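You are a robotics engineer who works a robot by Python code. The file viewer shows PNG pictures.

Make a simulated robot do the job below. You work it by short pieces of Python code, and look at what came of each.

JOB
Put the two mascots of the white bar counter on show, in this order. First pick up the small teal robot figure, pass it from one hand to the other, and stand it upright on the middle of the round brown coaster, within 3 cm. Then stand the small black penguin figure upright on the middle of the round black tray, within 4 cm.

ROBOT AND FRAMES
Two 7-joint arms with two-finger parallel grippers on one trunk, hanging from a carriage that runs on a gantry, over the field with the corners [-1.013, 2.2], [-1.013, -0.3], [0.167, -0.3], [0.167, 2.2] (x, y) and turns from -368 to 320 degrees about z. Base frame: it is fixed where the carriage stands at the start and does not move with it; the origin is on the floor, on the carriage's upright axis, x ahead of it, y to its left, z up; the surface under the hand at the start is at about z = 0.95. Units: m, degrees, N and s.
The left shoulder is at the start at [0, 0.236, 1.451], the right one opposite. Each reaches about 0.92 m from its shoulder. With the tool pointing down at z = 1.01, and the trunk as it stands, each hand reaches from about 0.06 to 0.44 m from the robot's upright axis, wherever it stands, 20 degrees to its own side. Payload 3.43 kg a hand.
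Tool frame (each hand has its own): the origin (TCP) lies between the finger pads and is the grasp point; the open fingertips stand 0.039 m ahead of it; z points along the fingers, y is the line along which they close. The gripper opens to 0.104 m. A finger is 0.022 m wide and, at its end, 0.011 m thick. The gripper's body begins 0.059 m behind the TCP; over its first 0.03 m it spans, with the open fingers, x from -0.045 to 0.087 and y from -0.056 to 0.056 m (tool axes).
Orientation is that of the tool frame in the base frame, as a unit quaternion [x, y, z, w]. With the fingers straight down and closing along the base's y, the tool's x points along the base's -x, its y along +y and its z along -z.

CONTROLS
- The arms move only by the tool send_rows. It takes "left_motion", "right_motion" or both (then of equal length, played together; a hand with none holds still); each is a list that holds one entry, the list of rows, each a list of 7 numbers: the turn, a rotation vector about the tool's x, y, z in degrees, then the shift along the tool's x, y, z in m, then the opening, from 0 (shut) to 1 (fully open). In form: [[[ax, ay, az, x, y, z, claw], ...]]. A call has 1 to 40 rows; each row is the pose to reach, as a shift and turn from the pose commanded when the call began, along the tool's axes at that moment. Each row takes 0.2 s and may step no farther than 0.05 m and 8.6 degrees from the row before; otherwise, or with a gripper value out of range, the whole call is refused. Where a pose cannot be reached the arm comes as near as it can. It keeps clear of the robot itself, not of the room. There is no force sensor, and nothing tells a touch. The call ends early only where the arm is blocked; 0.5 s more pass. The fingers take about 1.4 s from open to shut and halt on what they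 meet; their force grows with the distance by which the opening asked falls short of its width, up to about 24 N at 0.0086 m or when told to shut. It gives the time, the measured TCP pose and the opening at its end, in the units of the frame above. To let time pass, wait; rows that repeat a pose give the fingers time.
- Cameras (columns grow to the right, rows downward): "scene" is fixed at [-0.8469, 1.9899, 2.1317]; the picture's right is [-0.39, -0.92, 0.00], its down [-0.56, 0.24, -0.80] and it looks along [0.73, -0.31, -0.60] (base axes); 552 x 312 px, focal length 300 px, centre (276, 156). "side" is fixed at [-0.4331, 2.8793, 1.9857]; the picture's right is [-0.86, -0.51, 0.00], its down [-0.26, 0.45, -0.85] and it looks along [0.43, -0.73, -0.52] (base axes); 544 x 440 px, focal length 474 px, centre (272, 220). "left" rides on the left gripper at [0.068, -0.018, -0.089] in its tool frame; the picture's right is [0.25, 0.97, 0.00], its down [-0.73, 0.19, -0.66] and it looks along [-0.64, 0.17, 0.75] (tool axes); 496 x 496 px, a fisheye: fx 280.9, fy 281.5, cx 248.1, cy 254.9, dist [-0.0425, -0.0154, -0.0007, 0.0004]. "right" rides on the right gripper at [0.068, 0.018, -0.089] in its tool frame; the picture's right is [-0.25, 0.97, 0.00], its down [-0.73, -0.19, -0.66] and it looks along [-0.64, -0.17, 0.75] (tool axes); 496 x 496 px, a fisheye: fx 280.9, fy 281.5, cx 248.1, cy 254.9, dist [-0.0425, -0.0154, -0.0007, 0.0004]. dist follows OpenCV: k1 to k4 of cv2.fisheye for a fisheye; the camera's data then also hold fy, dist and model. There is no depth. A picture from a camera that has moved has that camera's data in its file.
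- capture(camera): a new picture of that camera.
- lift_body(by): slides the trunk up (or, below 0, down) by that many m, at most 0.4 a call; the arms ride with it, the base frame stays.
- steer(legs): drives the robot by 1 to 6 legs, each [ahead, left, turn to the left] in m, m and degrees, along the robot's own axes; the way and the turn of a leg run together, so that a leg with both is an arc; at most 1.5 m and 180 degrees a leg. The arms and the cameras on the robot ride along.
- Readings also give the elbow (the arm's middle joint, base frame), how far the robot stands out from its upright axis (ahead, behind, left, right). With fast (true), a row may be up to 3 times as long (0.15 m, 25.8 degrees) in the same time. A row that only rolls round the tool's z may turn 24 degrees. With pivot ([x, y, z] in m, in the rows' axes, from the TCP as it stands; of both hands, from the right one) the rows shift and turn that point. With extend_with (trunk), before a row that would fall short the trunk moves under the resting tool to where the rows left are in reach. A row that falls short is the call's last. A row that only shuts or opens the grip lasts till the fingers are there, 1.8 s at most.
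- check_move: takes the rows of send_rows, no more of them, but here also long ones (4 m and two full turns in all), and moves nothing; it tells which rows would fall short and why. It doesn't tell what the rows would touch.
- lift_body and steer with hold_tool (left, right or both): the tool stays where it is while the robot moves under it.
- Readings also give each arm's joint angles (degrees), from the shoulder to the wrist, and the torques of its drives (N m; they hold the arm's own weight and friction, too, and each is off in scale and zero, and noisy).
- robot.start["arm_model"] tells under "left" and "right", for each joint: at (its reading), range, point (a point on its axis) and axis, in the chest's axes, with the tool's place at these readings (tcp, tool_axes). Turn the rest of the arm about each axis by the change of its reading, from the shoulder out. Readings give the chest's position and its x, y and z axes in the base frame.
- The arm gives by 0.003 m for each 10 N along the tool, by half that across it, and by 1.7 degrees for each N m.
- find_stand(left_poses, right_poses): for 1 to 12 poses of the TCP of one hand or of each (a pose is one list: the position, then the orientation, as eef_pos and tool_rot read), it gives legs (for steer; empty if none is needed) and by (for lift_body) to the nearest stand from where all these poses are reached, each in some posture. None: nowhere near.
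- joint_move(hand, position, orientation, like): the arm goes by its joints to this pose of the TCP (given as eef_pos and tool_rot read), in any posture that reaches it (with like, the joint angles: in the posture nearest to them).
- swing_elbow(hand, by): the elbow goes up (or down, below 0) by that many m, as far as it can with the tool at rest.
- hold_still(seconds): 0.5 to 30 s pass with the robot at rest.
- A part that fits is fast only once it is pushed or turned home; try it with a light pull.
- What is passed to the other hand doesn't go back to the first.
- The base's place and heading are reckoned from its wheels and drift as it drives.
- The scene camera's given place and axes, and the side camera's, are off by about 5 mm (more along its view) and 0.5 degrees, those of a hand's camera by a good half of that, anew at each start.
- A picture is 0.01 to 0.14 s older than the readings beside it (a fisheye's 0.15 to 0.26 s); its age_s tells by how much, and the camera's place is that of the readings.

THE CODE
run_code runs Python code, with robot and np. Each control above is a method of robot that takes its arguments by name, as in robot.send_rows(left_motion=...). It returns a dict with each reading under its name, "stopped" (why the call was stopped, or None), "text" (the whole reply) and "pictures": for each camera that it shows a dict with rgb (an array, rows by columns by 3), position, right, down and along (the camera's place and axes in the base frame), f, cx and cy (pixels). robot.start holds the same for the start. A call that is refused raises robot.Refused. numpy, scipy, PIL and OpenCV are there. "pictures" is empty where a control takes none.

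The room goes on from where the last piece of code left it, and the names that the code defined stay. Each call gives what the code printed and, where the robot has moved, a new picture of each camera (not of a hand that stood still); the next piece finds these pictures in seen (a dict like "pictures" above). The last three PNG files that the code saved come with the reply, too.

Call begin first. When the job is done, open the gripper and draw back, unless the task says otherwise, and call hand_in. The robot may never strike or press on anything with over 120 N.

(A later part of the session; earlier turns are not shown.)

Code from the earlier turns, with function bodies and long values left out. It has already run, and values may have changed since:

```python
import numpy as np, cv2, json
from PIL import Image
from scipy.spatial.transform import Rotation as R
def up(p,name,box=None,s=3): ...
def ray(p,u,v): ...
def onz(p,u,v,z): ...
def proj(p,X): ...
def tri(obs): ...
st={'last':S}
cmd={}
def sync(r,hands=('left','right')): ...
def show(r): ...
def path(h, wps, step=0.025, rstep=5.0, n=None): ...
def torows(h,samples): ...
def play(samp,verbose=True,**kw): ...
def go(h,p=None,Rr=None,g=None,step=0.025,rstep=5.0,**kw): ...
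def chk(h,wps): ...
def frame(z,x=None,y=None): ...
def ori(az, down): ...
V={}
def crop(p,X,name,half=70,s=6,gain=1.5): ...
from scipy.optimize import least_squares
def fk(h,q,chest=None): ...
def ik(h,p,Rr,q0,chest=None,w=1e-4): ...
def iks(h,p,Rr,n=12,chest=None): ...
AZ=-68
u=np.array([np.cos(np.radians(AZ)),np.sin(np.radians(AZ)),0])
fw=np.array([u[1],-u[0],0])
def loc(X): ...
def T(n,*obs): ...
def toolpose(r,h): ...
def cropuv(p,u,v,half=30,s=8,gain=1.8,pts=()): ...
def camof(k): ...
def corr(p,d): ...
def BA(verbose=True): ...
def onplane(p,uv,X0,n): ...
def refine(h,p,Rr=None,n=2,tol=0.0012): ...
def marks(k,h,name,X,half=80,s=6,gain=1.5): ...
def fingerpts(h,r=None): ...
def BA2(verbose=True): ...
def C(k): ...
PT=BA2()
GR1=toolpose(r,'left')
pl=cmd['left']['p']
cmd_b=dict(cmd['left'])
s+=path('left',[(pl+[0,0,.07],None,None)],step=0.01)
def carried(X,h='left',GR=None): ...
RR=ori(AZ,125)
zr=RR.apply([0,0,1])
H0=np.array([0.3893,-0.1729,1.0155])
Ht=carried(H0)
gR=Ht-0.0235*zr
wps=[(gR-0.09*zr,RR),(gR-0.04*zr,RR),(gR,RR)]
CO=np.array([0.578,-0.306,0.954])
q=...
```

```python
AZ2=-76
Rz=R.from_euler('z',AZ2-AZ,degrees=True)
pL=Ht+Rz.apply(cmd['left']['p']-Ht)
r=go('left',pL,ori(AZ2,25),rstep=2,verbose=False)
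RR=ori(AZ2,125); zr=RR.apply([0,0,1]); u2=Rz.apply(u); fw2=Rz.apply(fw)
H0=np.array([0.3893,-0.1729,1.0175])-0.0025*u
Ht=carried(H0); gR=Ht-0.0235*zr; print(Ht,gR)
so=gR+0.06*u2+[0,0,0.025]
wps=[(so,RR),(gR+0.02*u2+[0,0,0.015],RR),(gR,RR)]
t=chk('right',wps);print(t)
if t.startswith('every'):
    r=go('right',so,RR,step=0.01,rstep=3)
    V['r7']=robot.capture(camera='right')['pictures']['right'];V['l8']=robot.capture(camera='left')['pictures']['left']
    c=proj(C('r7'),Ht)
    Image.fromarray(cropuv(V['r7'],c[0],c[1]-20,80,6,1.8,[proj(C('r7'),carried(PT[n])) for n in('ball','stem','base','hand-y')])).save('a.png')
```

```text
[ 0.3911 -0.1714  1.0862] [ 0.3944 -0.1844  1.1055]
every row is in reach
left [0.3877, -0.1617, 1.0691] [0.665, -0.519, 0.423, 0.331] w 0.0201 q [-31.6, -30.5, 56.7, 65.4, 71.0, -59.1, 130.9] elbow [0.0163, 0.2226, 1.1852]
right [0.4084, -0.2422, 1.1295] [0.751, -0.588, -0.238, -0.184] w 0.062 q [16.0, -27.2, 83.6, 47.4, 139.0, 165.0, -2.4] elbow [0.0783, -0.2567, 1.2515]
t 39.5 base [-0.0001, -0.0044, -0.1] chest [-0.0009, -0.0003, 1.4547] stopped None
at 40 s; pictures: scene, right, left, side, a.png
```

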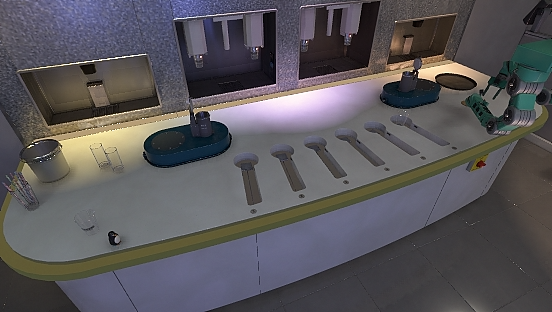

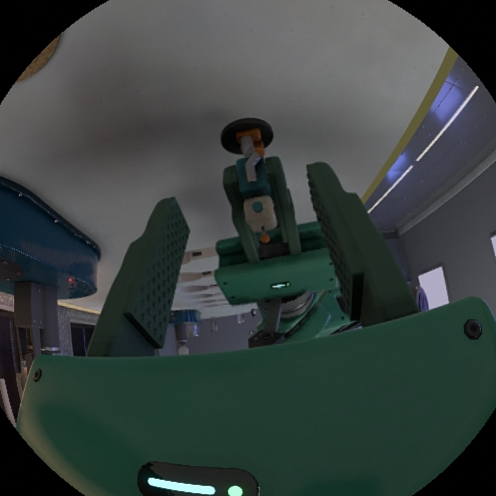

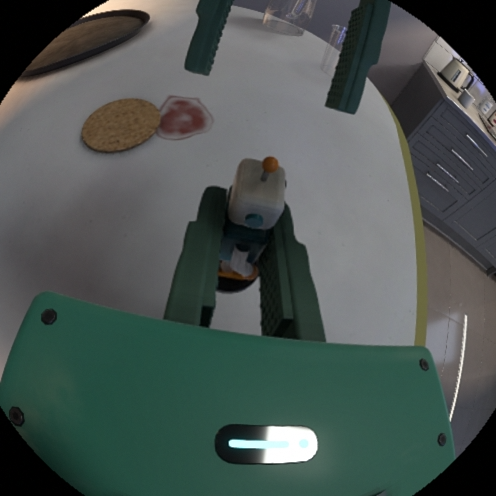

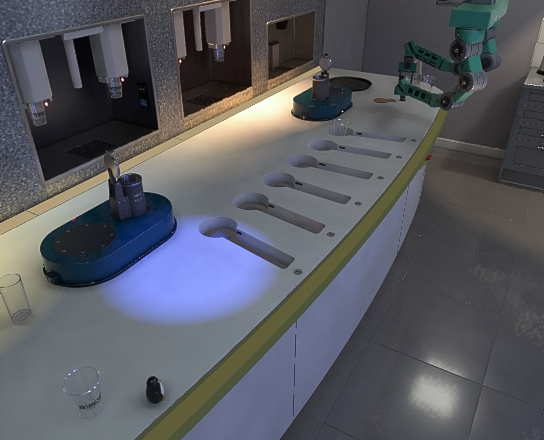

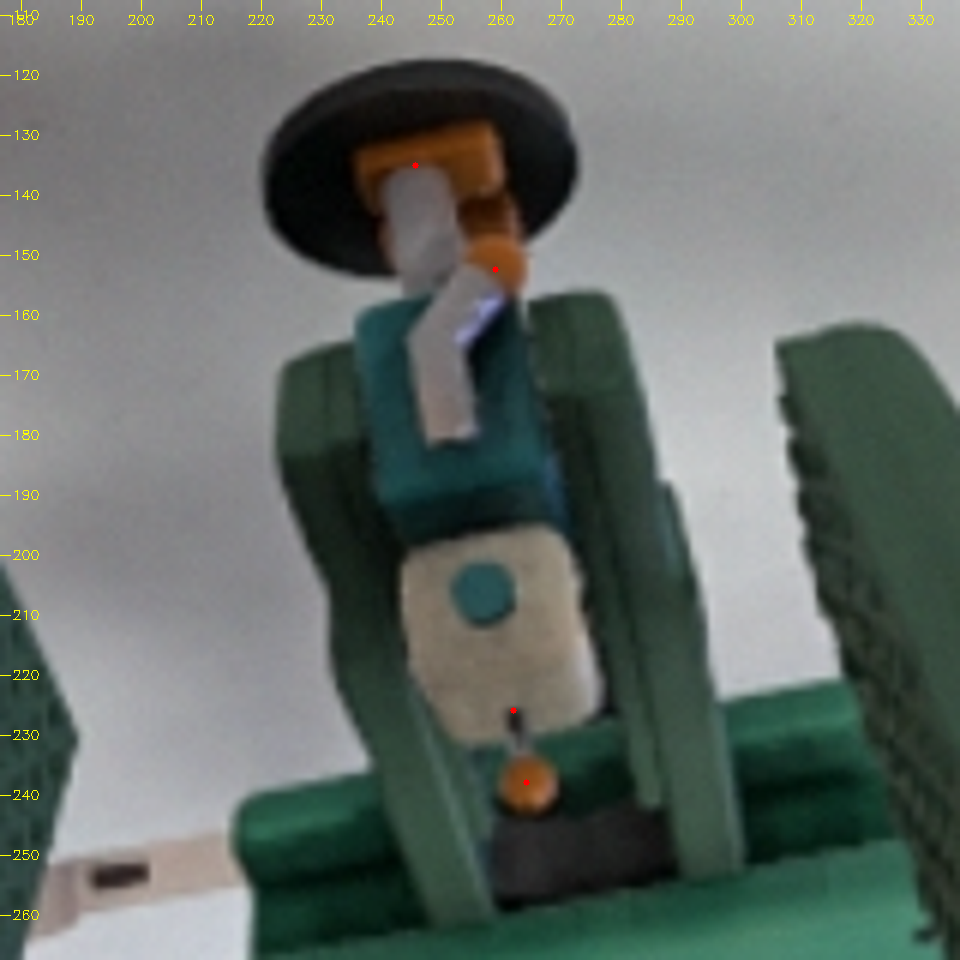

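```python
r=play({'right':path('right',[(gR+0.015*u2+[0,0,0.012],None,0.5)],step=0.008)},verbose=False)
refine('right',gR+0.015*u2+[0,0,0.012])
off=cmd['right']['p']-(gR+0.015*u2+[0,0,0.012])
Ht=carried(H0); gR=Ht-0.0235*zr
r=go('right',gR+off-0.002*zr,step=0.004)
V['r8']=robot.capture(camera='right')['pictures']['right'];V['l9']=robot.capture(camera='left')['pictures']['left']
p,Rr=toolpose(st['last'],'right')
for n in ('ball','stem','ear+y'): print(n,Rr.inv().apply(carried(PT[n])-p))
print('H',Rr.inv().apply(carried(H0)-p))
Image.fromarray(cropuv(V['r8'],250,190,110,4,1.8,[proj(C('r8'),carried(PT[n])) for n in('ball','stem','base','hand-y')])).save('a.png')
Image.fromarray(cropuv(V['l9'],255,190,110,4,1.8)).save('b.png')
```

```text
right err [-0.0014  0.0004  0.0003]
left [0.3878, -0.1616, 1.0691] [0.665, -0.519, 0.423, 0.331] w 0.0201 q [-31.6, -30.4, 56.4, 65.2, 71.2, -58.9, 130.5] elbow [0.0201, 0.2237, 1.1923]
right [0.3936, -0.1829, 1.107] [0.752, -0.587, -0.238, -0.183] w 0.0519 q [8.9, -29.7, 71.0, 64.0, 149.2, 155.6, 13.6] elbow [0.0551, -0.2443, 1.2205]
t 44.0 base [-0.0001, -0.0044, -0.1] chest [0.0001, 0.0003, 1.4579] stopped None
ball [-0.0106  0.0005  0.0058]
stem [-0.0057  0.0005  0.0128]
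ear+y [-0.0116  0.0004  0.0269]
H [-0.0002  0.0004  0.0249]
at 44 s; pictures: scene, right, side, a.png, b.png
```

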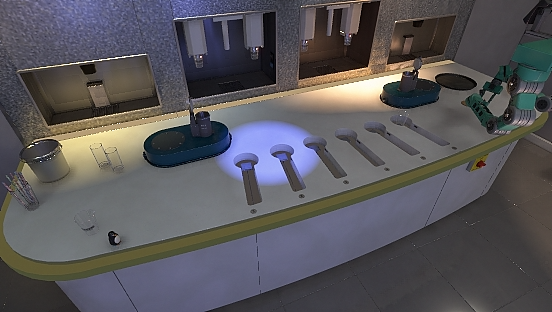

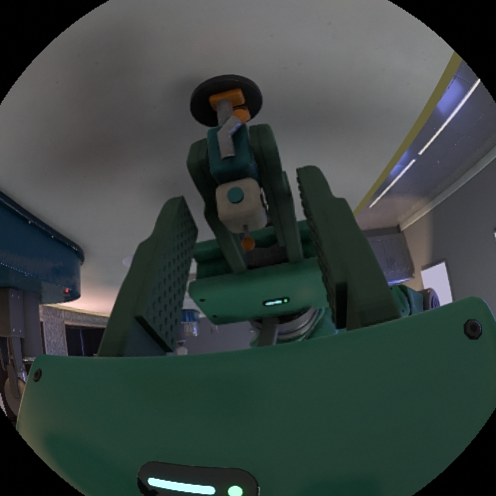

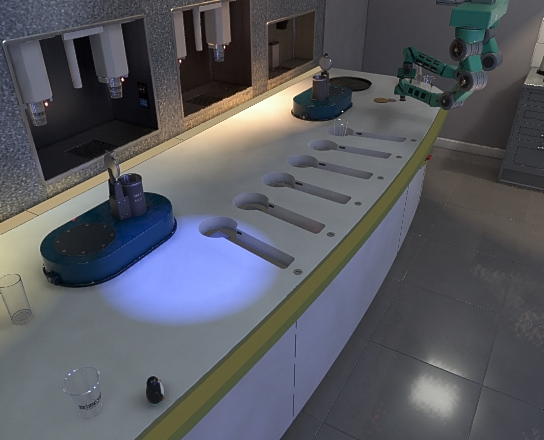

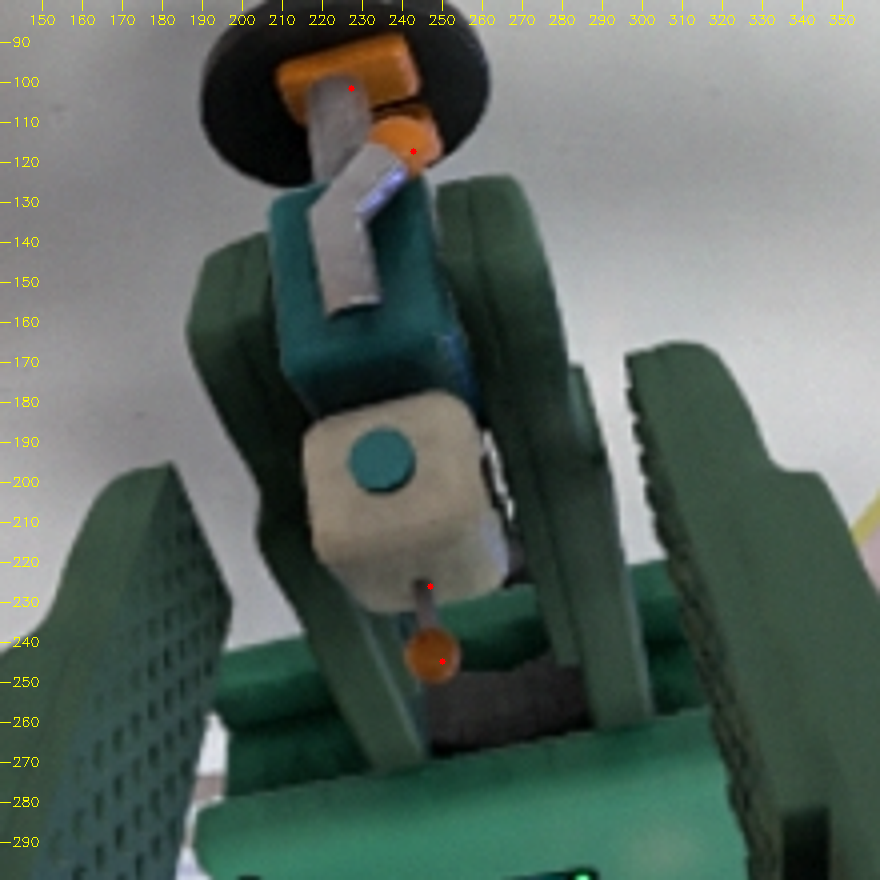

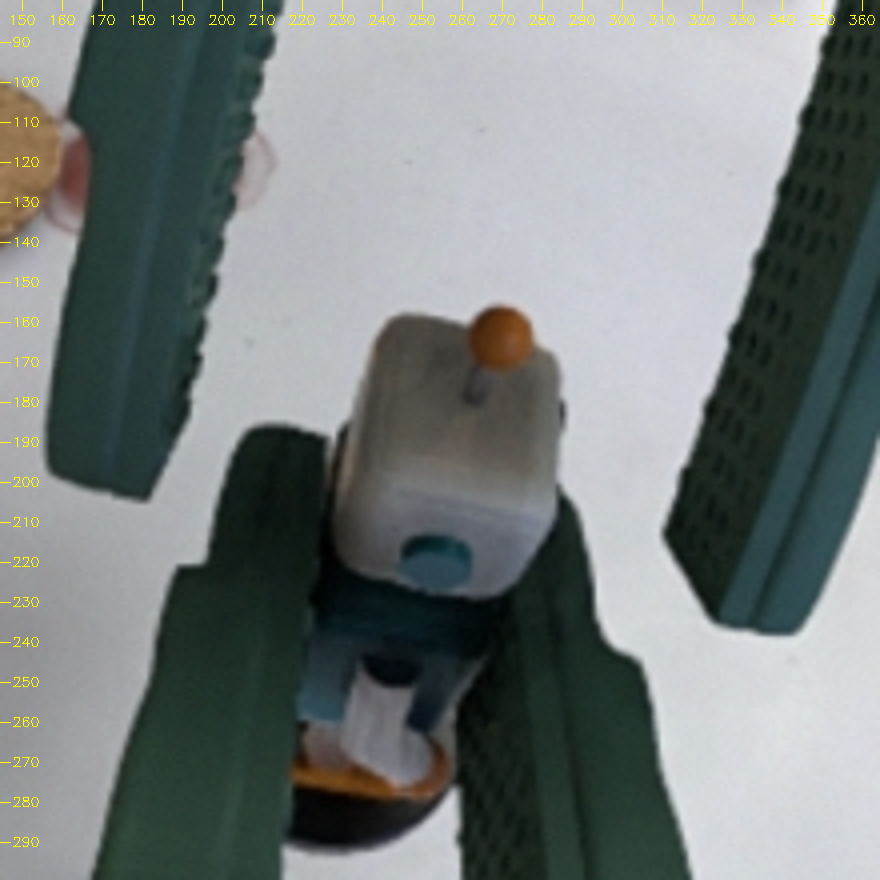

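```python
r=play({'right':path('right',[(None,None,0.27)],n=1)},verbose=False)
r=play({'right':path('right',[(cmd['right']['p']+0.002*zr,None,None)],n=2)},verbose=False)
pre=robot.capture(camera='left')['pictures']['left']
r=play({'right':path('right',[(None,None,0.21),(None,None,0.16),(None,None,0.11),(None,None,0.0)],n=2)})
V['r9']=robot.capture(camera='right')['pictures']['right'];V['l10']=robot.capture(camera='left')['pictures']['left']
Image.fromarray(cropuv(V['r9'],250,190,110,4,1.8)).save('a.png')
Image.fromarray(np.hstack([cropuv(pre,255,190,80,4,2.2),cropuv(V['l10'],255,190,80,4,2.2)])).save('b.png')
p,Rr=toolpose(st['last'],'right')
for n in ('ball','stem','ear+y'): print(n,Rr.inv().apply(carried(PT[n])-p))
```

```text
left [0.3877, -0.1616, 1.0692] [0.665, -0.519, 0.423, 0.331] w 0.0201 q [-31.6, -30.4, 56.4, 65.2, 71.2, -58.8, 130.5] elbow [0.0201, 0.2237, 1.1923]
right [0.3925, -0.1814, 1.1058] [0.751, -0.588, -0.237, -0.184] w 0.0189 q [8.7, -29.6, 70.4, 64.5, 149.6, 155.0, 14.2] elbow [0.0518, -0.2446, 1.2181]
t 48.4 base [-0.0001, -0.0044, -0.1] chest [0.0001, 0.0002, 1.4579] stopped None
ball [-0.0099 -0.      0.0037]
stem [-0.005  -0.      0.0107]
ear+y [-0.0109 -0.0001  0.0249]
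at 48 s; pictures: scene, right, side, a.png, b.png
```

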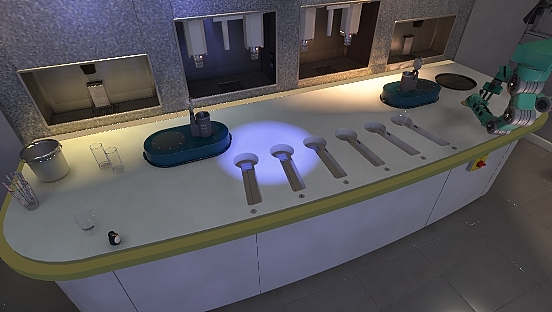

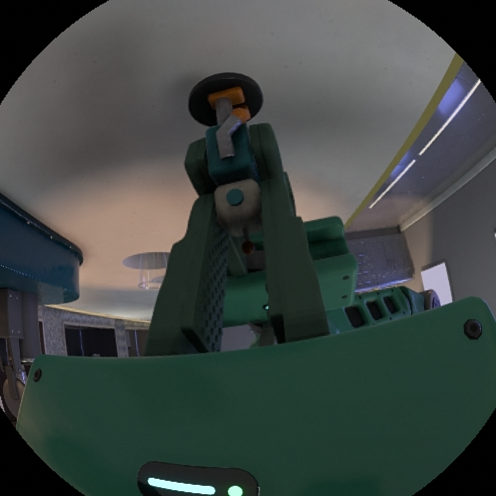

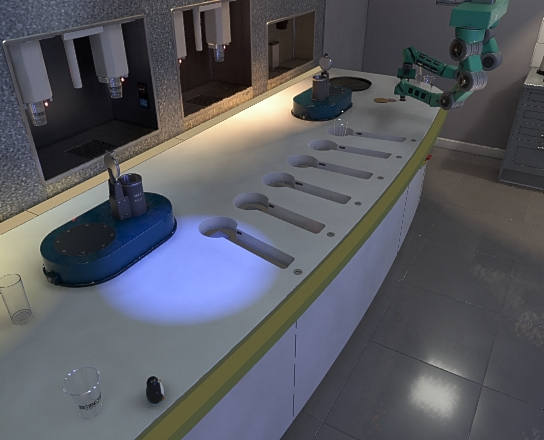

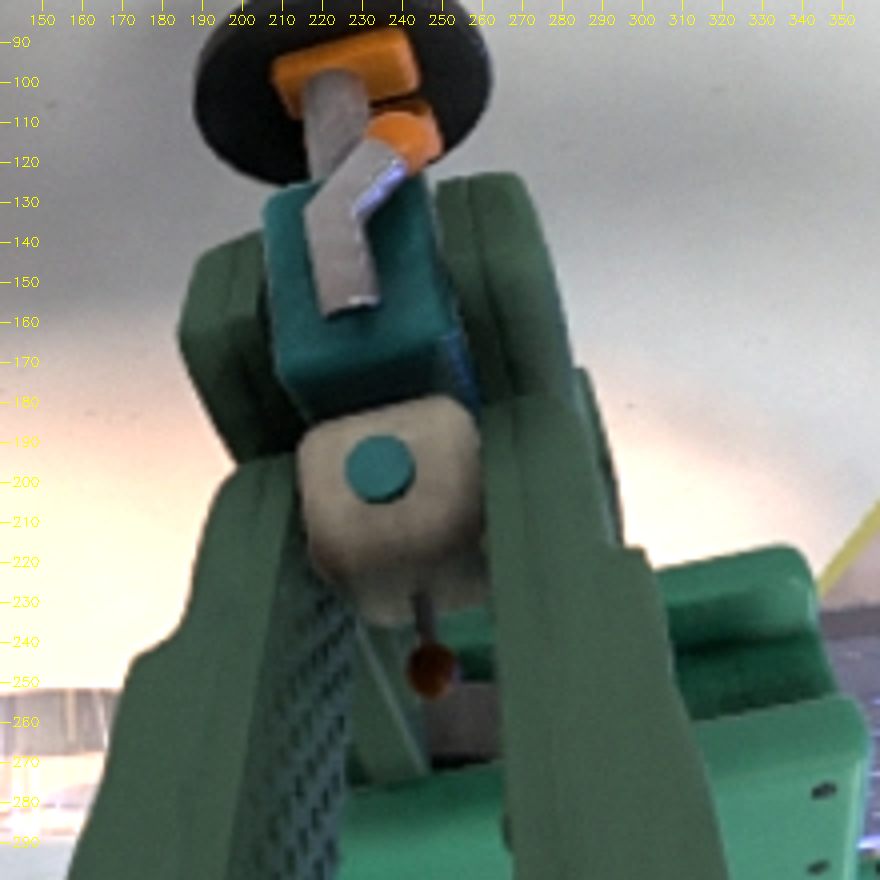

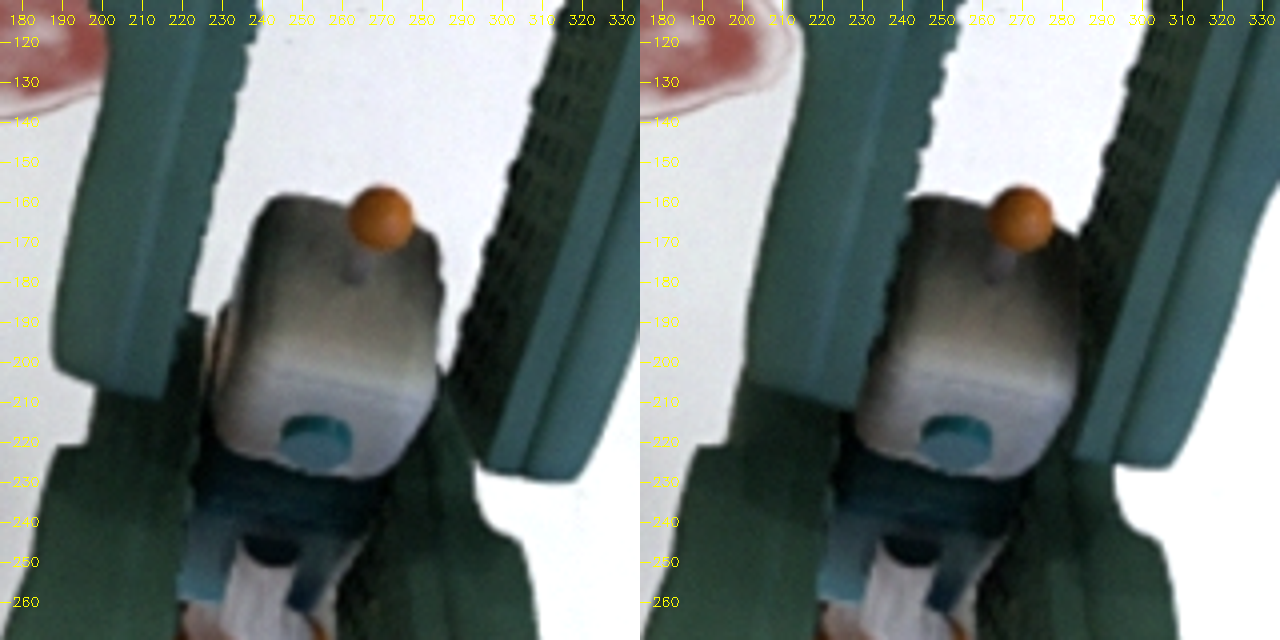

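```python
p,Rr=toolpose(st['last'],'right')
FT={n:Rr.inv().apply(carried(PT[n])-p) for n in('ball','stem','base','hand-y')}
FT['bottom']=Rr.inv().apply(carried(np.array([0.3893,-0.1729,0.949]))-p); print(FT)
r=play({'left':path('left',[(None,None,0.2),(None,None,0.28),(None,None,0.55)],n=2)},verbose=False)
zl2=cmd['left']['R'].apply([0,0,1])
r=go('left',cmd['left']['p']-0.09*zl2,step=0.012)
V['r10']=robot.capture(camera='right')['pictures']['right'];V['l11']=robot.capture(camera='left')['pictures']['left']
Image.fromarray(np.hstack([cropuv(V['r9'],235,165,100,3,1.8),cropuv(V['r10'],235,165,100,3,1.8)])).save('a.png')
p,Rr=toolpose(st['last'],'right')
c=proj(C('l11'),p+Rr.apply(FT['hand-y']))
Image.fromarray(cropuv(V['l11'],c[0],c[1],70,6,1.8,[proj(C('l11'),p+Rr.apply(FT[n])) for n in FT])).save('b.png')
```

```text
{'ball': array([-0.0099, -0.    ,  0.0037]), 'stem': array([-0.005 , -0.    ,  0.0107]), 'base': array([0.0404, 0.0002, 0.0743]), 'hand-y': array([0.0361, 0.0087, 0.0386]), 'bottom': array([ 0.0419, -0.0003,  0.0775])}
left [0.3683, -0.0841, 1.1069] [0.665, -0.519, 0.424, 0.33] w 0.0567 q [-22.2, -44.7, 61.7, 78.5, 76.9, -71.1, 132.4] elbow [-0.0278, 0.2478, 1.1964]
right [0.3924, -0.1813, 1.1057] [0.751, -0.588, -0.237, -0.184] w 0.0189 q [8.7, -29.7, 70.4, 64.5, 149.6, 155.0, 14.2] elbow [0.0518, -0.2446, 1.2181]
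t 52.6 base [-0.0001, -0.0044, -0.1] chest [0.0001, 0.0003, 1.4579] stopped None
at 53 s; pictures: scene, left, side, a.png, b.png
```

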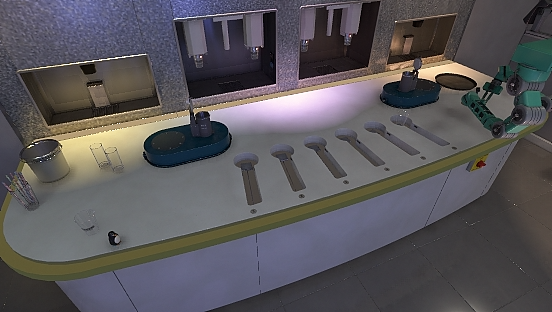

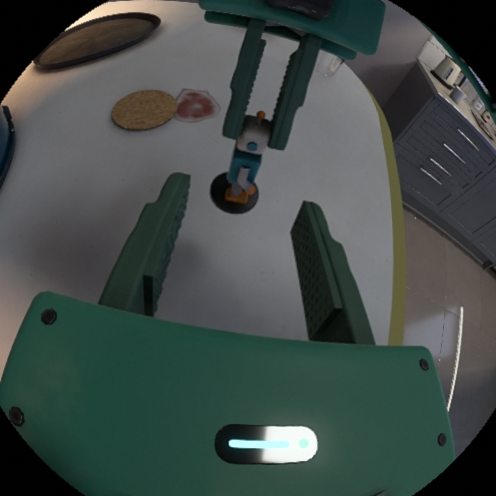

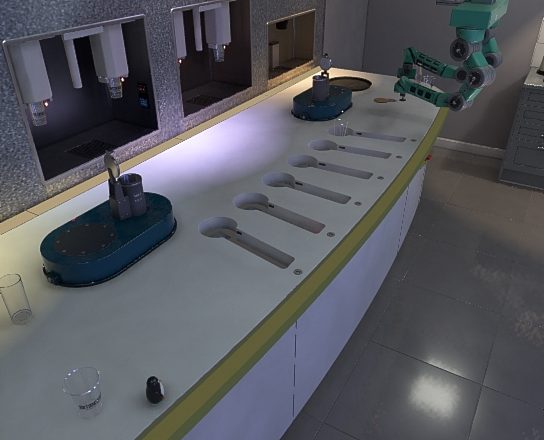

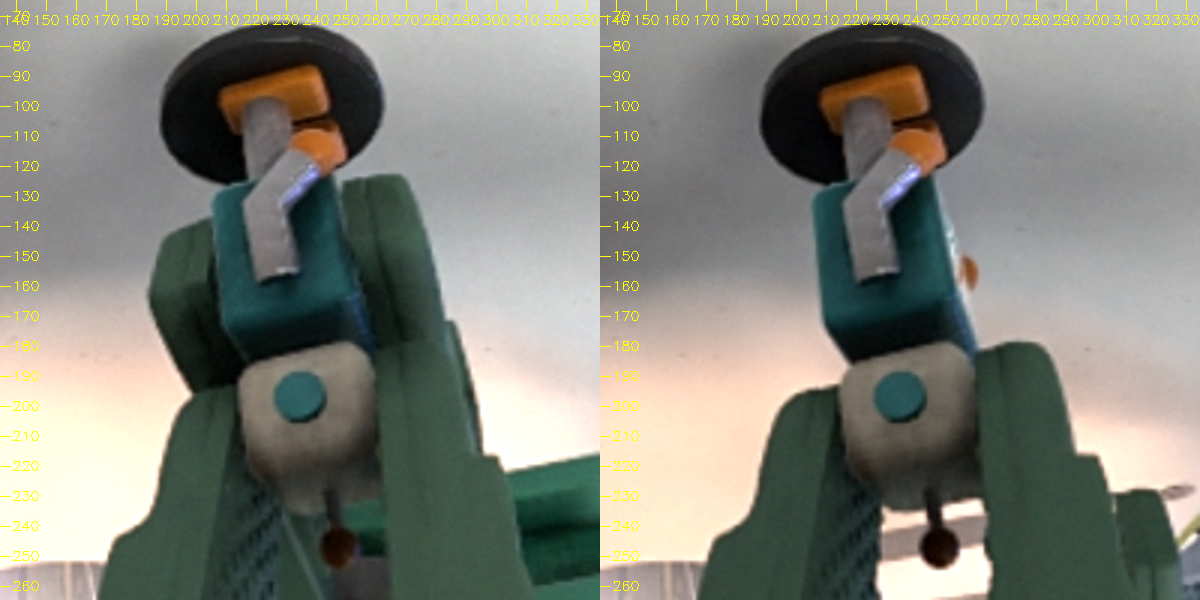

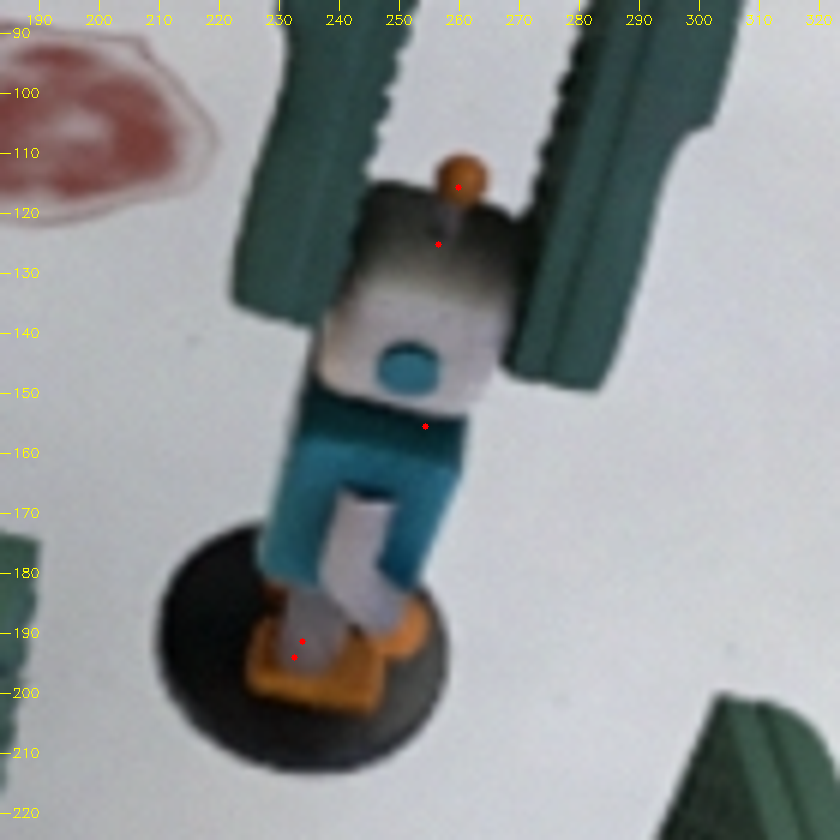

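```python
def coaster_contour(k,X=CO):
    p=C(k); im=p['rgb'].astype(float); m=((im[...,0]-im[...,2])/(im.sum(2)+1)>0.12)&(im[...,1]/(im[...,0]+1)>0.66)
    m=cv2.morphologyEx(m.astype(np.uint8),cv2.MORPH_CLOSE,np.ones((3,3)))
    n,lab=cv2.connectedComponents(m); c=proj(p,X); l=lab[int(c[1]),int(c[0])]
    cs,_=cv2.findContours((lab==l).astype(np.uint8),cv2.RETR_EXTERNAL,cv2.CHAIN_APPROX_NONE)
    return max(cs,key=len)[:,0,:].astype(float)[::3]
ks=['r0','r1','r2','r3','l0','l1','l2','l3','l4','l7','l8','l11']
rays={k:[ray(C(k),*q) for q in coaster_contour(k)] for k in ks}
def f(x):
    return np.concatenate([[np.hypot(*((o+d*(x[2]-o[2])/d[2])[:2]-x[:2]))-x[3] for o,d in rays[k]] for k in ks])*1000
s=least_squares(f,[.578,-.306,.954,.045],loss='soft_l1',x_scale=.01); print(s.x,np.median(abs(s.fun)))
CO=s.x[:3]
place=CO-RR.apply(FT['bottom']); print(place)
wps=[(place+[0,0,0.065],RR),(place+[0,0,0.02],RR),(place,RR),(place-0.06*zr,RR)]
print(chk('right',wps))
q=st['last']['right_joint angles']
for p,o in wps:
    q,e=ik('right',p,o,q); print(np.round(p,3),np.round(q),round(e,4),np.round(fk('right',q)[2][2:],2).tolist())
```

```text
[ 0.5755 -0.3066  0.9531  0.0505] 1.6807128758251495
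[ 0.5777 -0.3165  1.0406]
every row is in reach
[ 0.578 -0.316  1.106] [ 18.  37.  30.  25. 156. 142.   9.] 0.0 [[0.09, -0.27, 1.33], [0.25, -0.32, 1.3], [0.36, -0.36, 1.27], [0.61, -0.44, 1.28], [0.6, -0.4, 1.22]]
[ 0.578 -0.316  1.061] [ 18.  40.  23.  24. 161. 133.  12.] 0.0 [[0.1, -0.27, 1.33], [0.25, -0.32, 1.29], [0.36, -0.36, 1.25], [0.61, -0.44, 1.24], [0.6, -0.4, 1.18]]
[ 0.578 -0.316  1.041] [ 18.  43.  19.  23. 164. 129.  13.] 0.0 [[0.1, -0.27, 1.34], [0.26, -0.32, 1.29], [0.37, -0.36, 1.24], [0.61, -0.44, 1.22], [0.6, -0.4, 1.16]]
[ 0.586 -0.35   1.09 ] [ 21.  48.  20.  19. 159. 135.   8.] 0.0 [[0.11, -0.28, 1.35], [0.27, -0.34, 1.32], [0.38, -0.38, 1.28], [0.62, -0.47, 1.27], [0.61, -0.43, 1.21]]
at 53 s; pictures: scene, side
```

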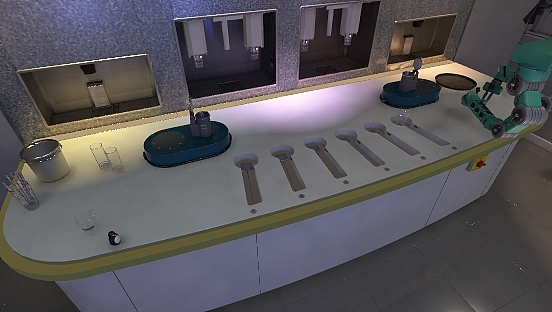

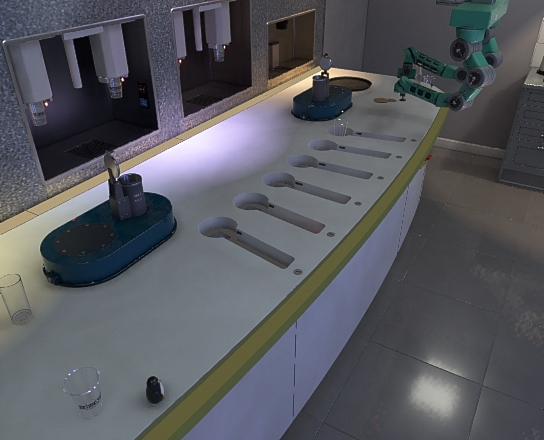

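```python
print([np.round(onz(C('r2'),*q,.95),3) for q in((3,213),(40,245),(68,292))])
RR=ori(-68,125); zr=RR.apply([0,0,1])
place=np.array([CO[0],CO[1],0.954])-RR.apply(FT['bottom'])
wps=[(place+[0,0,0.06],RR),(place+[0,0,0.02],RR)]
t=chk('right',wps+[(place,RR)]);print(t)
if t.startswith('every'):
    r=play({'right':path('right',[(p,o,None) for p,o in wps],step=0.012)},verbose=False)
    refine('right',wps[-1][0]); show(st['last'])
    V['r11']=robot.capture(camera='right')['pictures']['right'];V['l12']=robot.capture(camera='left')['pictures']['left']
    p,Rr=toolpose(st['last'],'right'); print(p+Rr.apply(FT['bottom']),np.degrees((Rr*RR.inv()).as_rotvec()))
    ring=[CO+[.0505*np.cos(a),.0505*np.sin(a),0] for a in np.linspace(0,6.28,24)]
    c=proj(C('r11'),CO);Image.fromarray(cropuv(V['r11'],c[0],c[1]+20,110,4,1.8,[proj(C('r11'),X) for X in ring+[CO]])).save('a.png')
    c=proj(C('l12'),CO);Image.fromarray(cropuv(V['l12'],c[0],c[1]-20,60,7,1.8,[proj(C('l12'),X) for X in ring+[CO]])).save('b.png')
```

```text
[array([ 0.782, -0.188,  0.95 ]), array([ 0.717, -0.134,  0.95 ]), array([ 0.698, -0.038,  0.95 ])]
every row is in reach
right err [-0.      0.0004  0.0007]
left [0.3685, -0.0846, 1.1067] [0.665, -0.519, 0.423, 0.331] w 0.0567 q [-22.2, -44.9, 62.1, 78.8, 76.7, -71.5, 133.1] elbow [-0.0295, 0.246, 1.1939]
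right [0.579, -0.3157, 1.0622] [0.791, -0.532, -0.25, -0.168] w 0.0189 q [17.2, 48.9, 17.0, 18.2, 157.3, 134.8, 3.0] elbow [0.2737, -0.323, 1.3151]
t 58.7 base [-0.0001, -0.0044, -0.1] chest [-0.0, -0.0006, 1.4532] stopped None
[ 0.5754 -0.3061  0.9747] [0.0603 0.0383 0.1571]
at 59 s; pictures: scene, right, side, a.png, b.png
```

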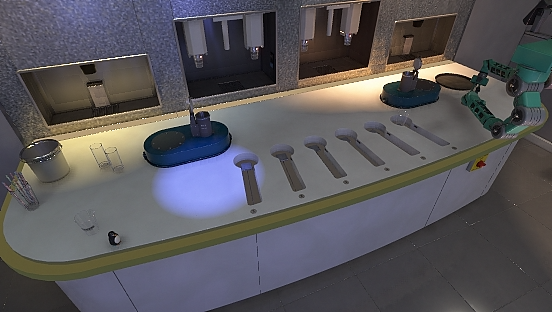

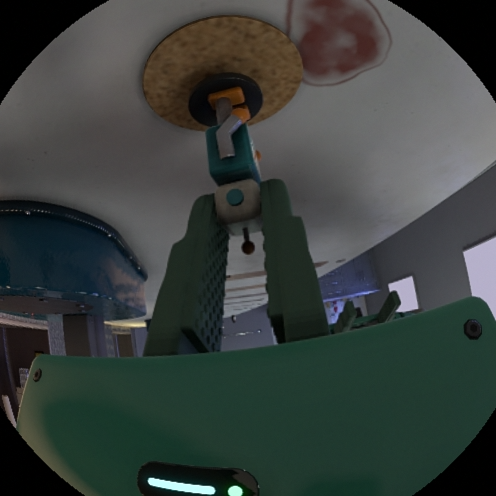

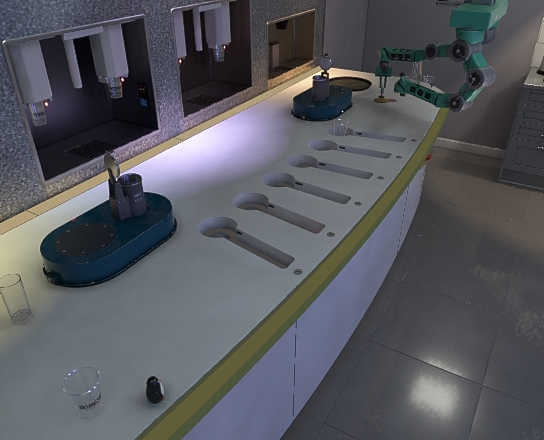

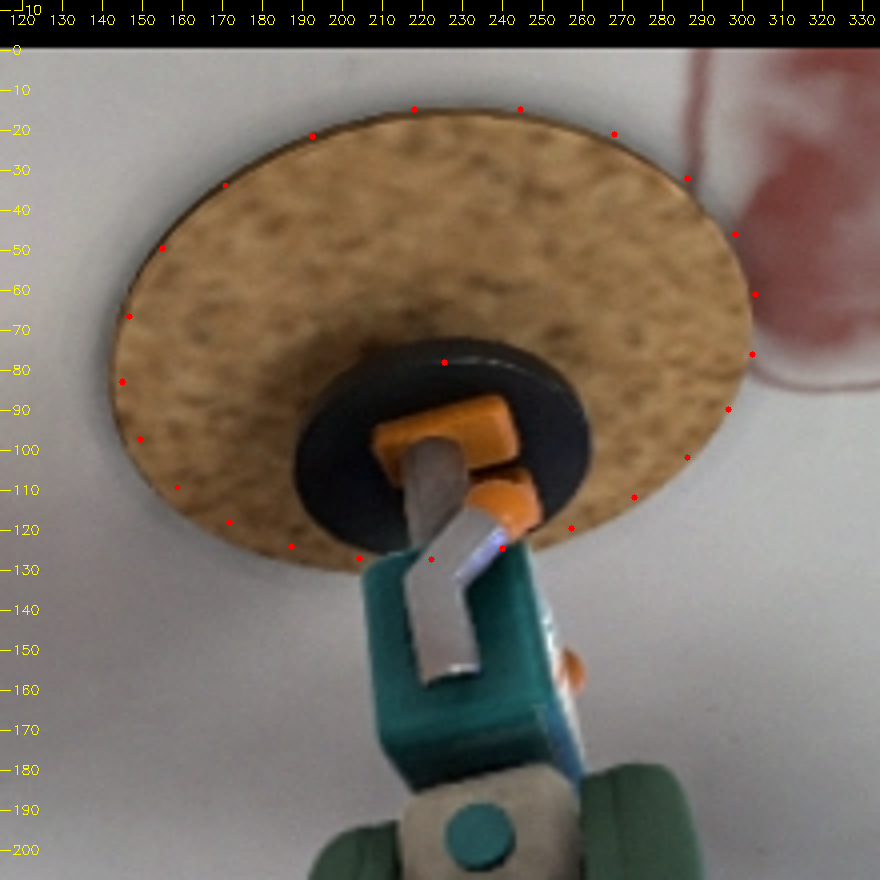

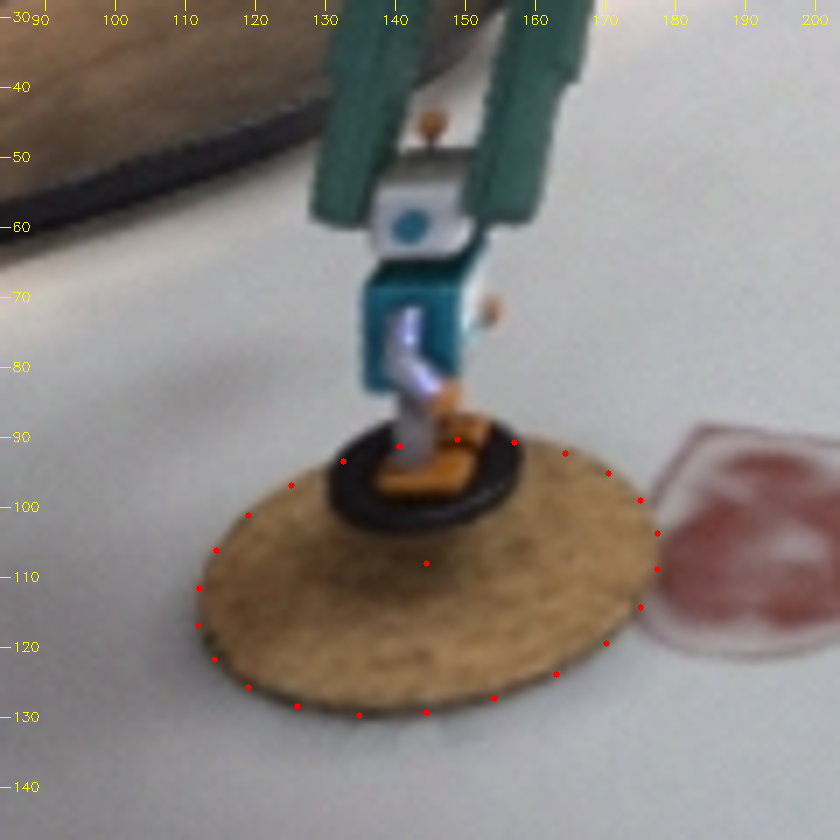

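```python
def bottom(): 
    p,Rr=toolpose(st['last'],'right'); return p+Rr.apply(FT['bottom'])
def shift(a,b,box):
    x0,y0,x1,y1=box; g=lambda p:cv2.cvtColor(p['rgb'].astype(np.uint8),cv2.COLOR_RGB2GRAY).astype(np.float32)
    A=g(a)[y0:y1,x0:x1];B=g(b)
    W=np.array([[1,0,x0],[0,1,y0]],np.float32)
    m=cv2.matchTemplate(B[max(y0-15,0):y1+15,max(x0-15,0):x1+15],A,cv2.TM_CCOEFF_NORMED); _,_,_,l=cv2.minMaxLoc(m)
    W[0,2]=max(x0-15,0)+l[0];W[1,2]=max(y0-15,0)+l[1]
    try: _,W=cv2.findTransformECC(A,B,W,cv2.MOTION_TRANSLATION,(3,50,1e-5),None,3)
    except Exception as e: pass
    return np.round([W[0,2]-x0,W[1,2]-y0],2)
r=go('right',cmd['right']['p']+[0.0005,0.0005,-0.016],step=0.004,verbose=False)
prev=robot.capture(camera='right')['pictures']['right']; print(bottom(),r['right_joint torques'])
for i in range(3):
    r=play({'right':path('right',[(cmd['right']['p']+[0,0,-0.0013],None,None)],n=2)},verbose=False)
    im=robot.capture(camera='right')['pictures']['right']
    print(bottom(),r['right_joint torques'],'coaster',shift(prev,im,(180,45,260,68)),'figure',shift(V['r11'],im,(205,85,250,125)));prev=im
V['l13']=robot.capture(camera='left')['pictures']['left']
Image.fromarray(cropuv(im,225,110,110,4,1.8)).save('a.png');Image.fromarray(cropuv(V['l13'],145,95,50,8,1.8)).save('b.png')
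```

```text
[ 0.5762 -0.3046  0.9602] [-0.07, 24.93, 18.27, 10.2, 0.53, 0.6, 0.07]
[ 0.5768 -0.3058  0.9575] [-0.43, 24.97, 17.81, 10.03, 0.46, 0.61, 0.02] coaster [-0.56  3.39] figure [-0.03 -0.04]
[ 0.5751 -0.3057  0.956 ] [-0.12, 25.36, 17.56, 9.96, 0.55, 0.57, 0.05] coaster [ 0.75 -0.49] figure [-0.04 -0.01]
[ 0.5775 -0.3063  0.9552] [-0.18, 24.85, 17.84, 9.97, 0.46, 0.69, 0.06] coaster [0.95 2.95] figure [-0.03  0.  ]
at 62 s; pictures: scene, right, side, a.png, b.png
```

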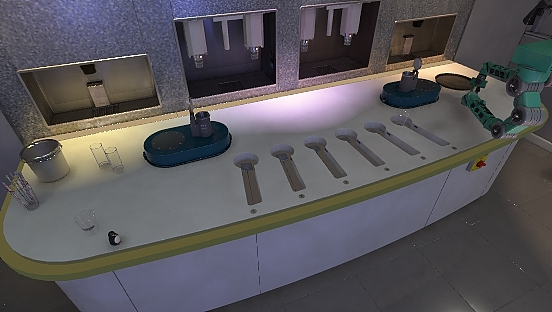

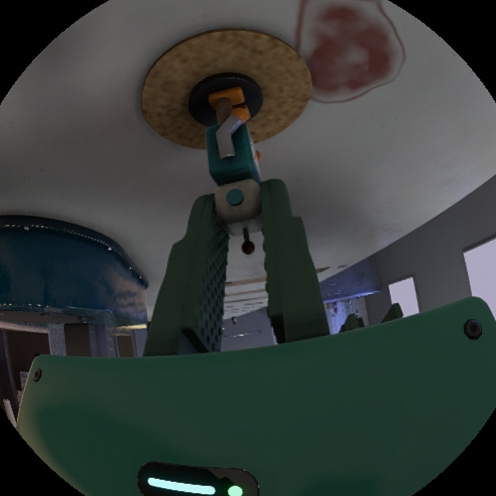

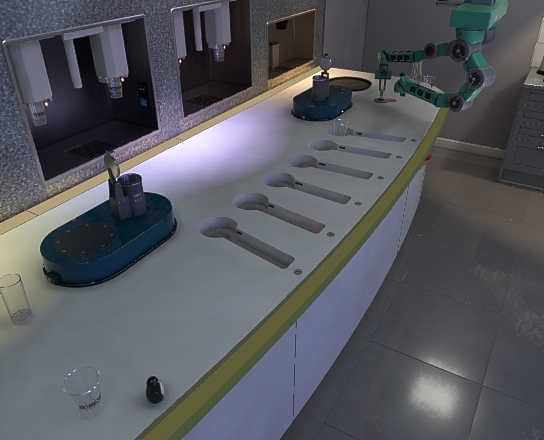

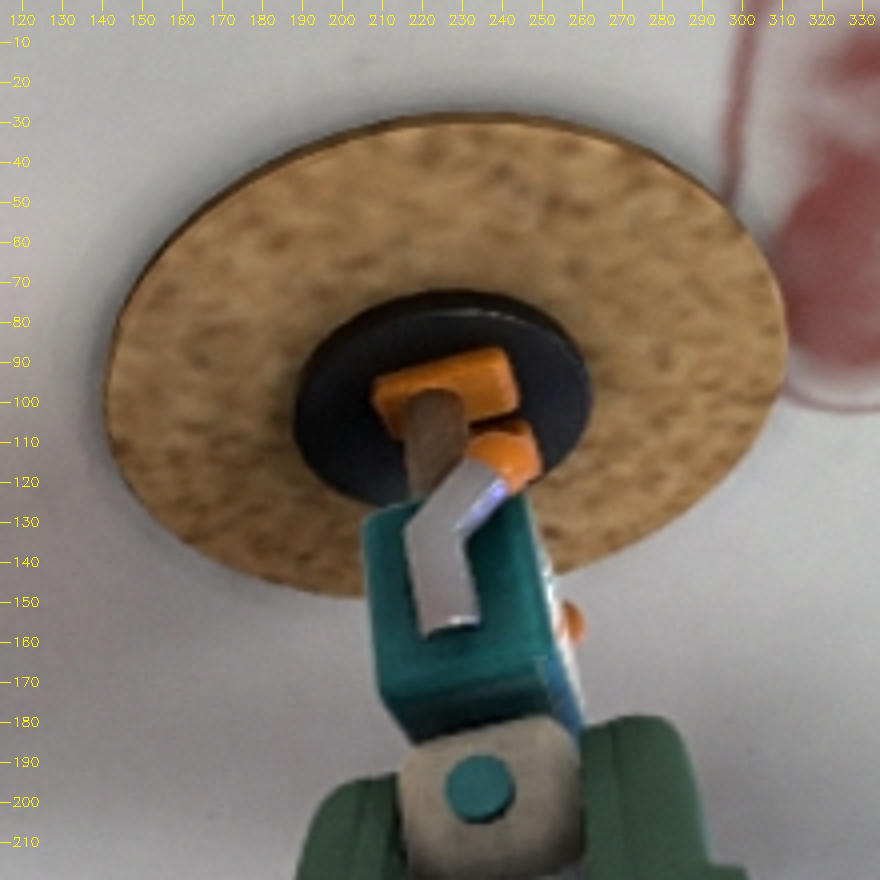

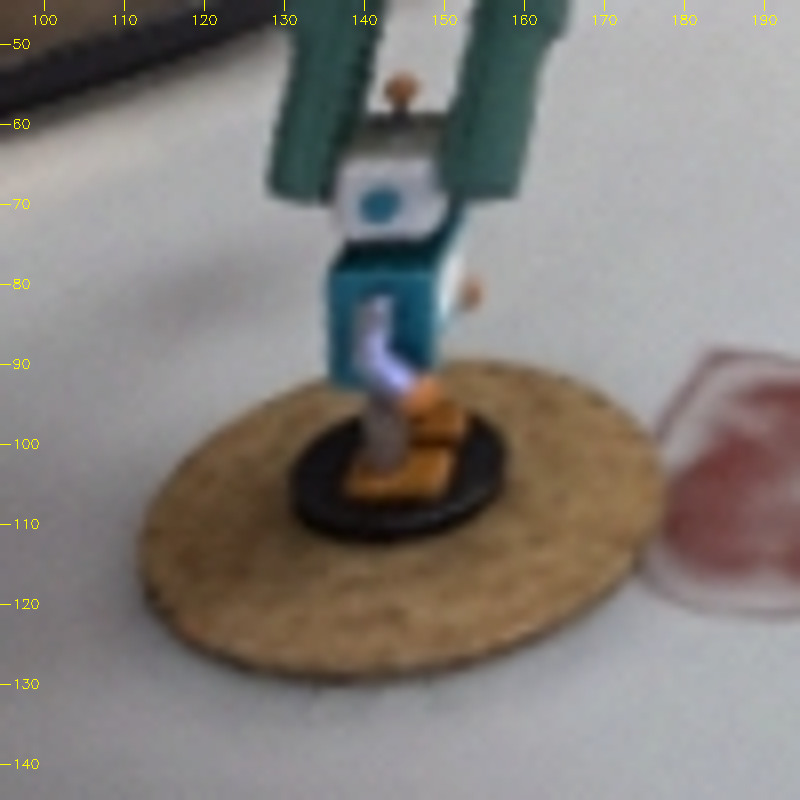

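```python
for i in range(5):
    r=play({'right':path('right',[(cmd['right']['p']+[0,0,-0.001],None,None)],n=2)},verbose=False)
    im=robot.capture(camera='right')['pictures']['right']; fs=shift(V['r11'],im,(205,85,250,125))
    tq=r['right_joint torques']
    print(bottom(),tq,'coaster',shift(prev,im,(180,45,260,68)),'figure',fs);prev=im
    if tq[1]<23.7 or abs(fs).max()>0.3: break
V['l13']=robot.capture(camera='left')['pictures']['left']
Image.fromarray(cropuv(im,225,110,110,4,1.8)).save('a.png');Image.fromarray(cropuv(V['l13'],145,95,50,8,1.8)).save('b.png')
```

```text
[ 0.5766 -0.3058  0.9564] [-0.07, 24.14, 17.22, 9.57, 0.35, 0.45, 0.01] coaster [-1.29 -0.59] figure [0.02 0.01]
[ 0.577  -0.306   0.9563] [-0.04, 23.39, 16.91, 9.58, 0.12, 0.34, 0.01] coaster [1.95 0.81] figure [-0.03  0.04]
at 63 s; pictures: scene, side, a.png, b.png
```

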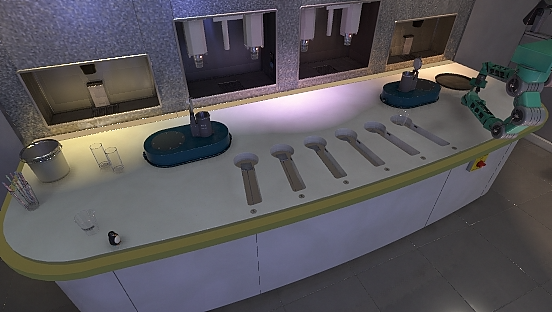

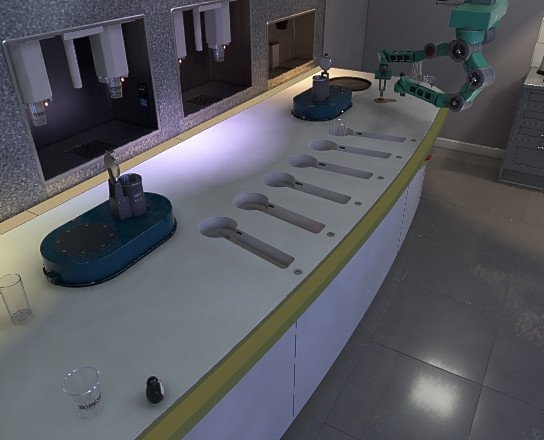

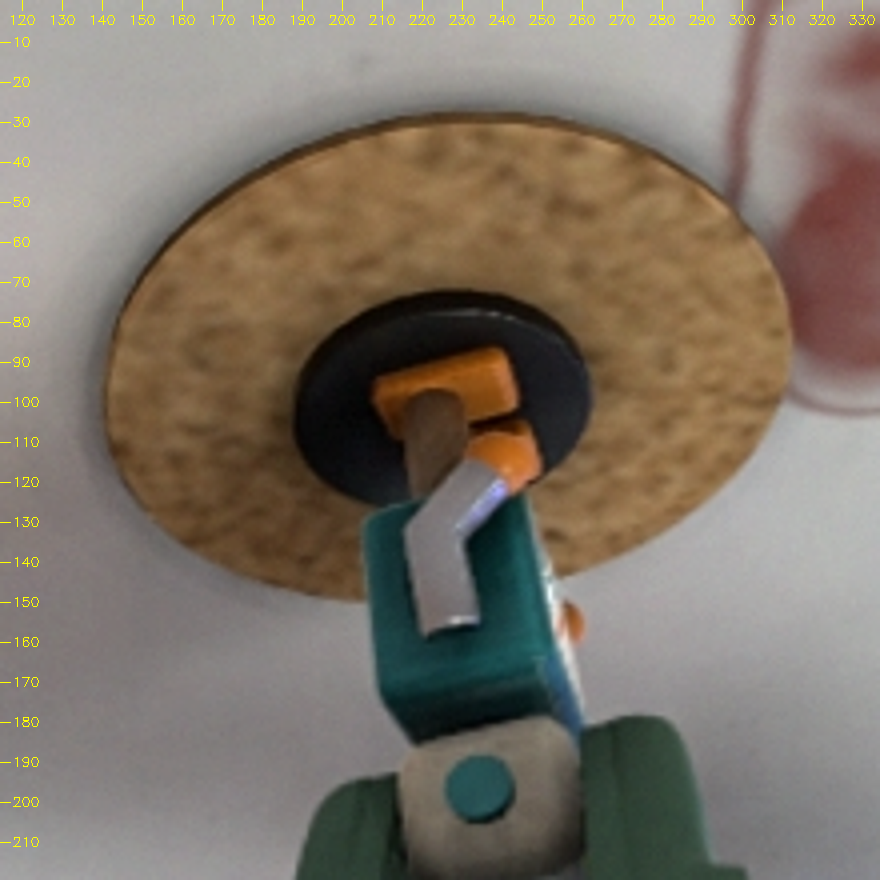

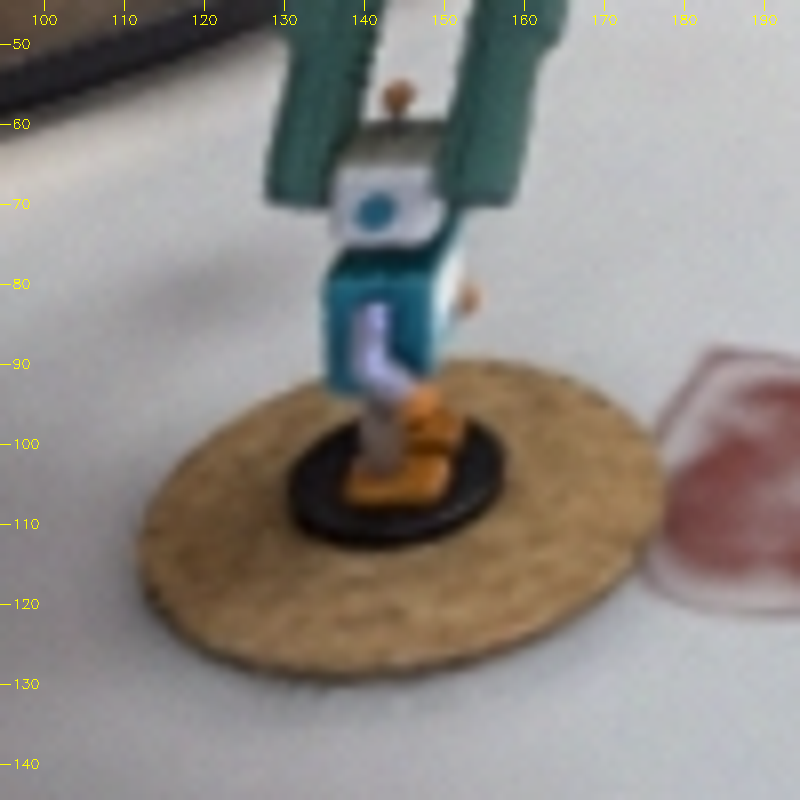

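```python
r=play({'right':path('right',[(None,None,0.14),(None,None,0.19),(None,None,0.24),(None,None,0.35),(None,None,0.6)],n=1)},verbose=False)
im=robot.capture(camera='right')['pictures']['right']; print(r['right_width'],shift(V['r11'],im,(205,85,250,125)))
wps=[(cmd['right']['p']-0.03*zr,RR),(cmd['right']['p']-0.03*zr+[-0.05,0,0.05],RR)]
t=chk('right',wps);print(t)
if t.startswith('every'):
    r=play({'right':path('right',[(p,o,None) for p,o in wps],step=0.01)})
V['r12']=robot.capture(camera='right')['pictures']['right'];V['l14']=robot.capture(camera='left')['pictures']['left']
crop(C('r12'),CO+[0,0,.04],'a.png',half=80,s=5);crop(C('l14'),CO+[0,0,.04],'b.png',half=50,s=8)
```

```text
0.0621 [-0.85  1.88]
every row is in reach
left [0.3697, -0.0841, 1.1072] [0.665, -0.519, 0.423, 0.331] w 0.0567 q [-22.2, -44.9, 62.2, 78.9, 76.7, -71.6, 133.2] elbow [-0.0304, 0.248, 1.1938]
right [0.5363, -0.3312, 1.1174] [0.791, -0.533, -0.249, -0.168] w 0.0621 q [19.8, 27.3, 46.6, 20.8, 139.4, 158.4, -13.0] elbow [0.2249, -0.3195, 1.3013]
t 67.8 base [-0.0001, -0.0044, -0.1] chest [0.0013, 0.0007, 1.4518] stopped None
a.png origin 78 7 scale 5
b.png origin 94 38 scale 8
at 68 s; pictures: scene, right, side, a.png, b.png
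```

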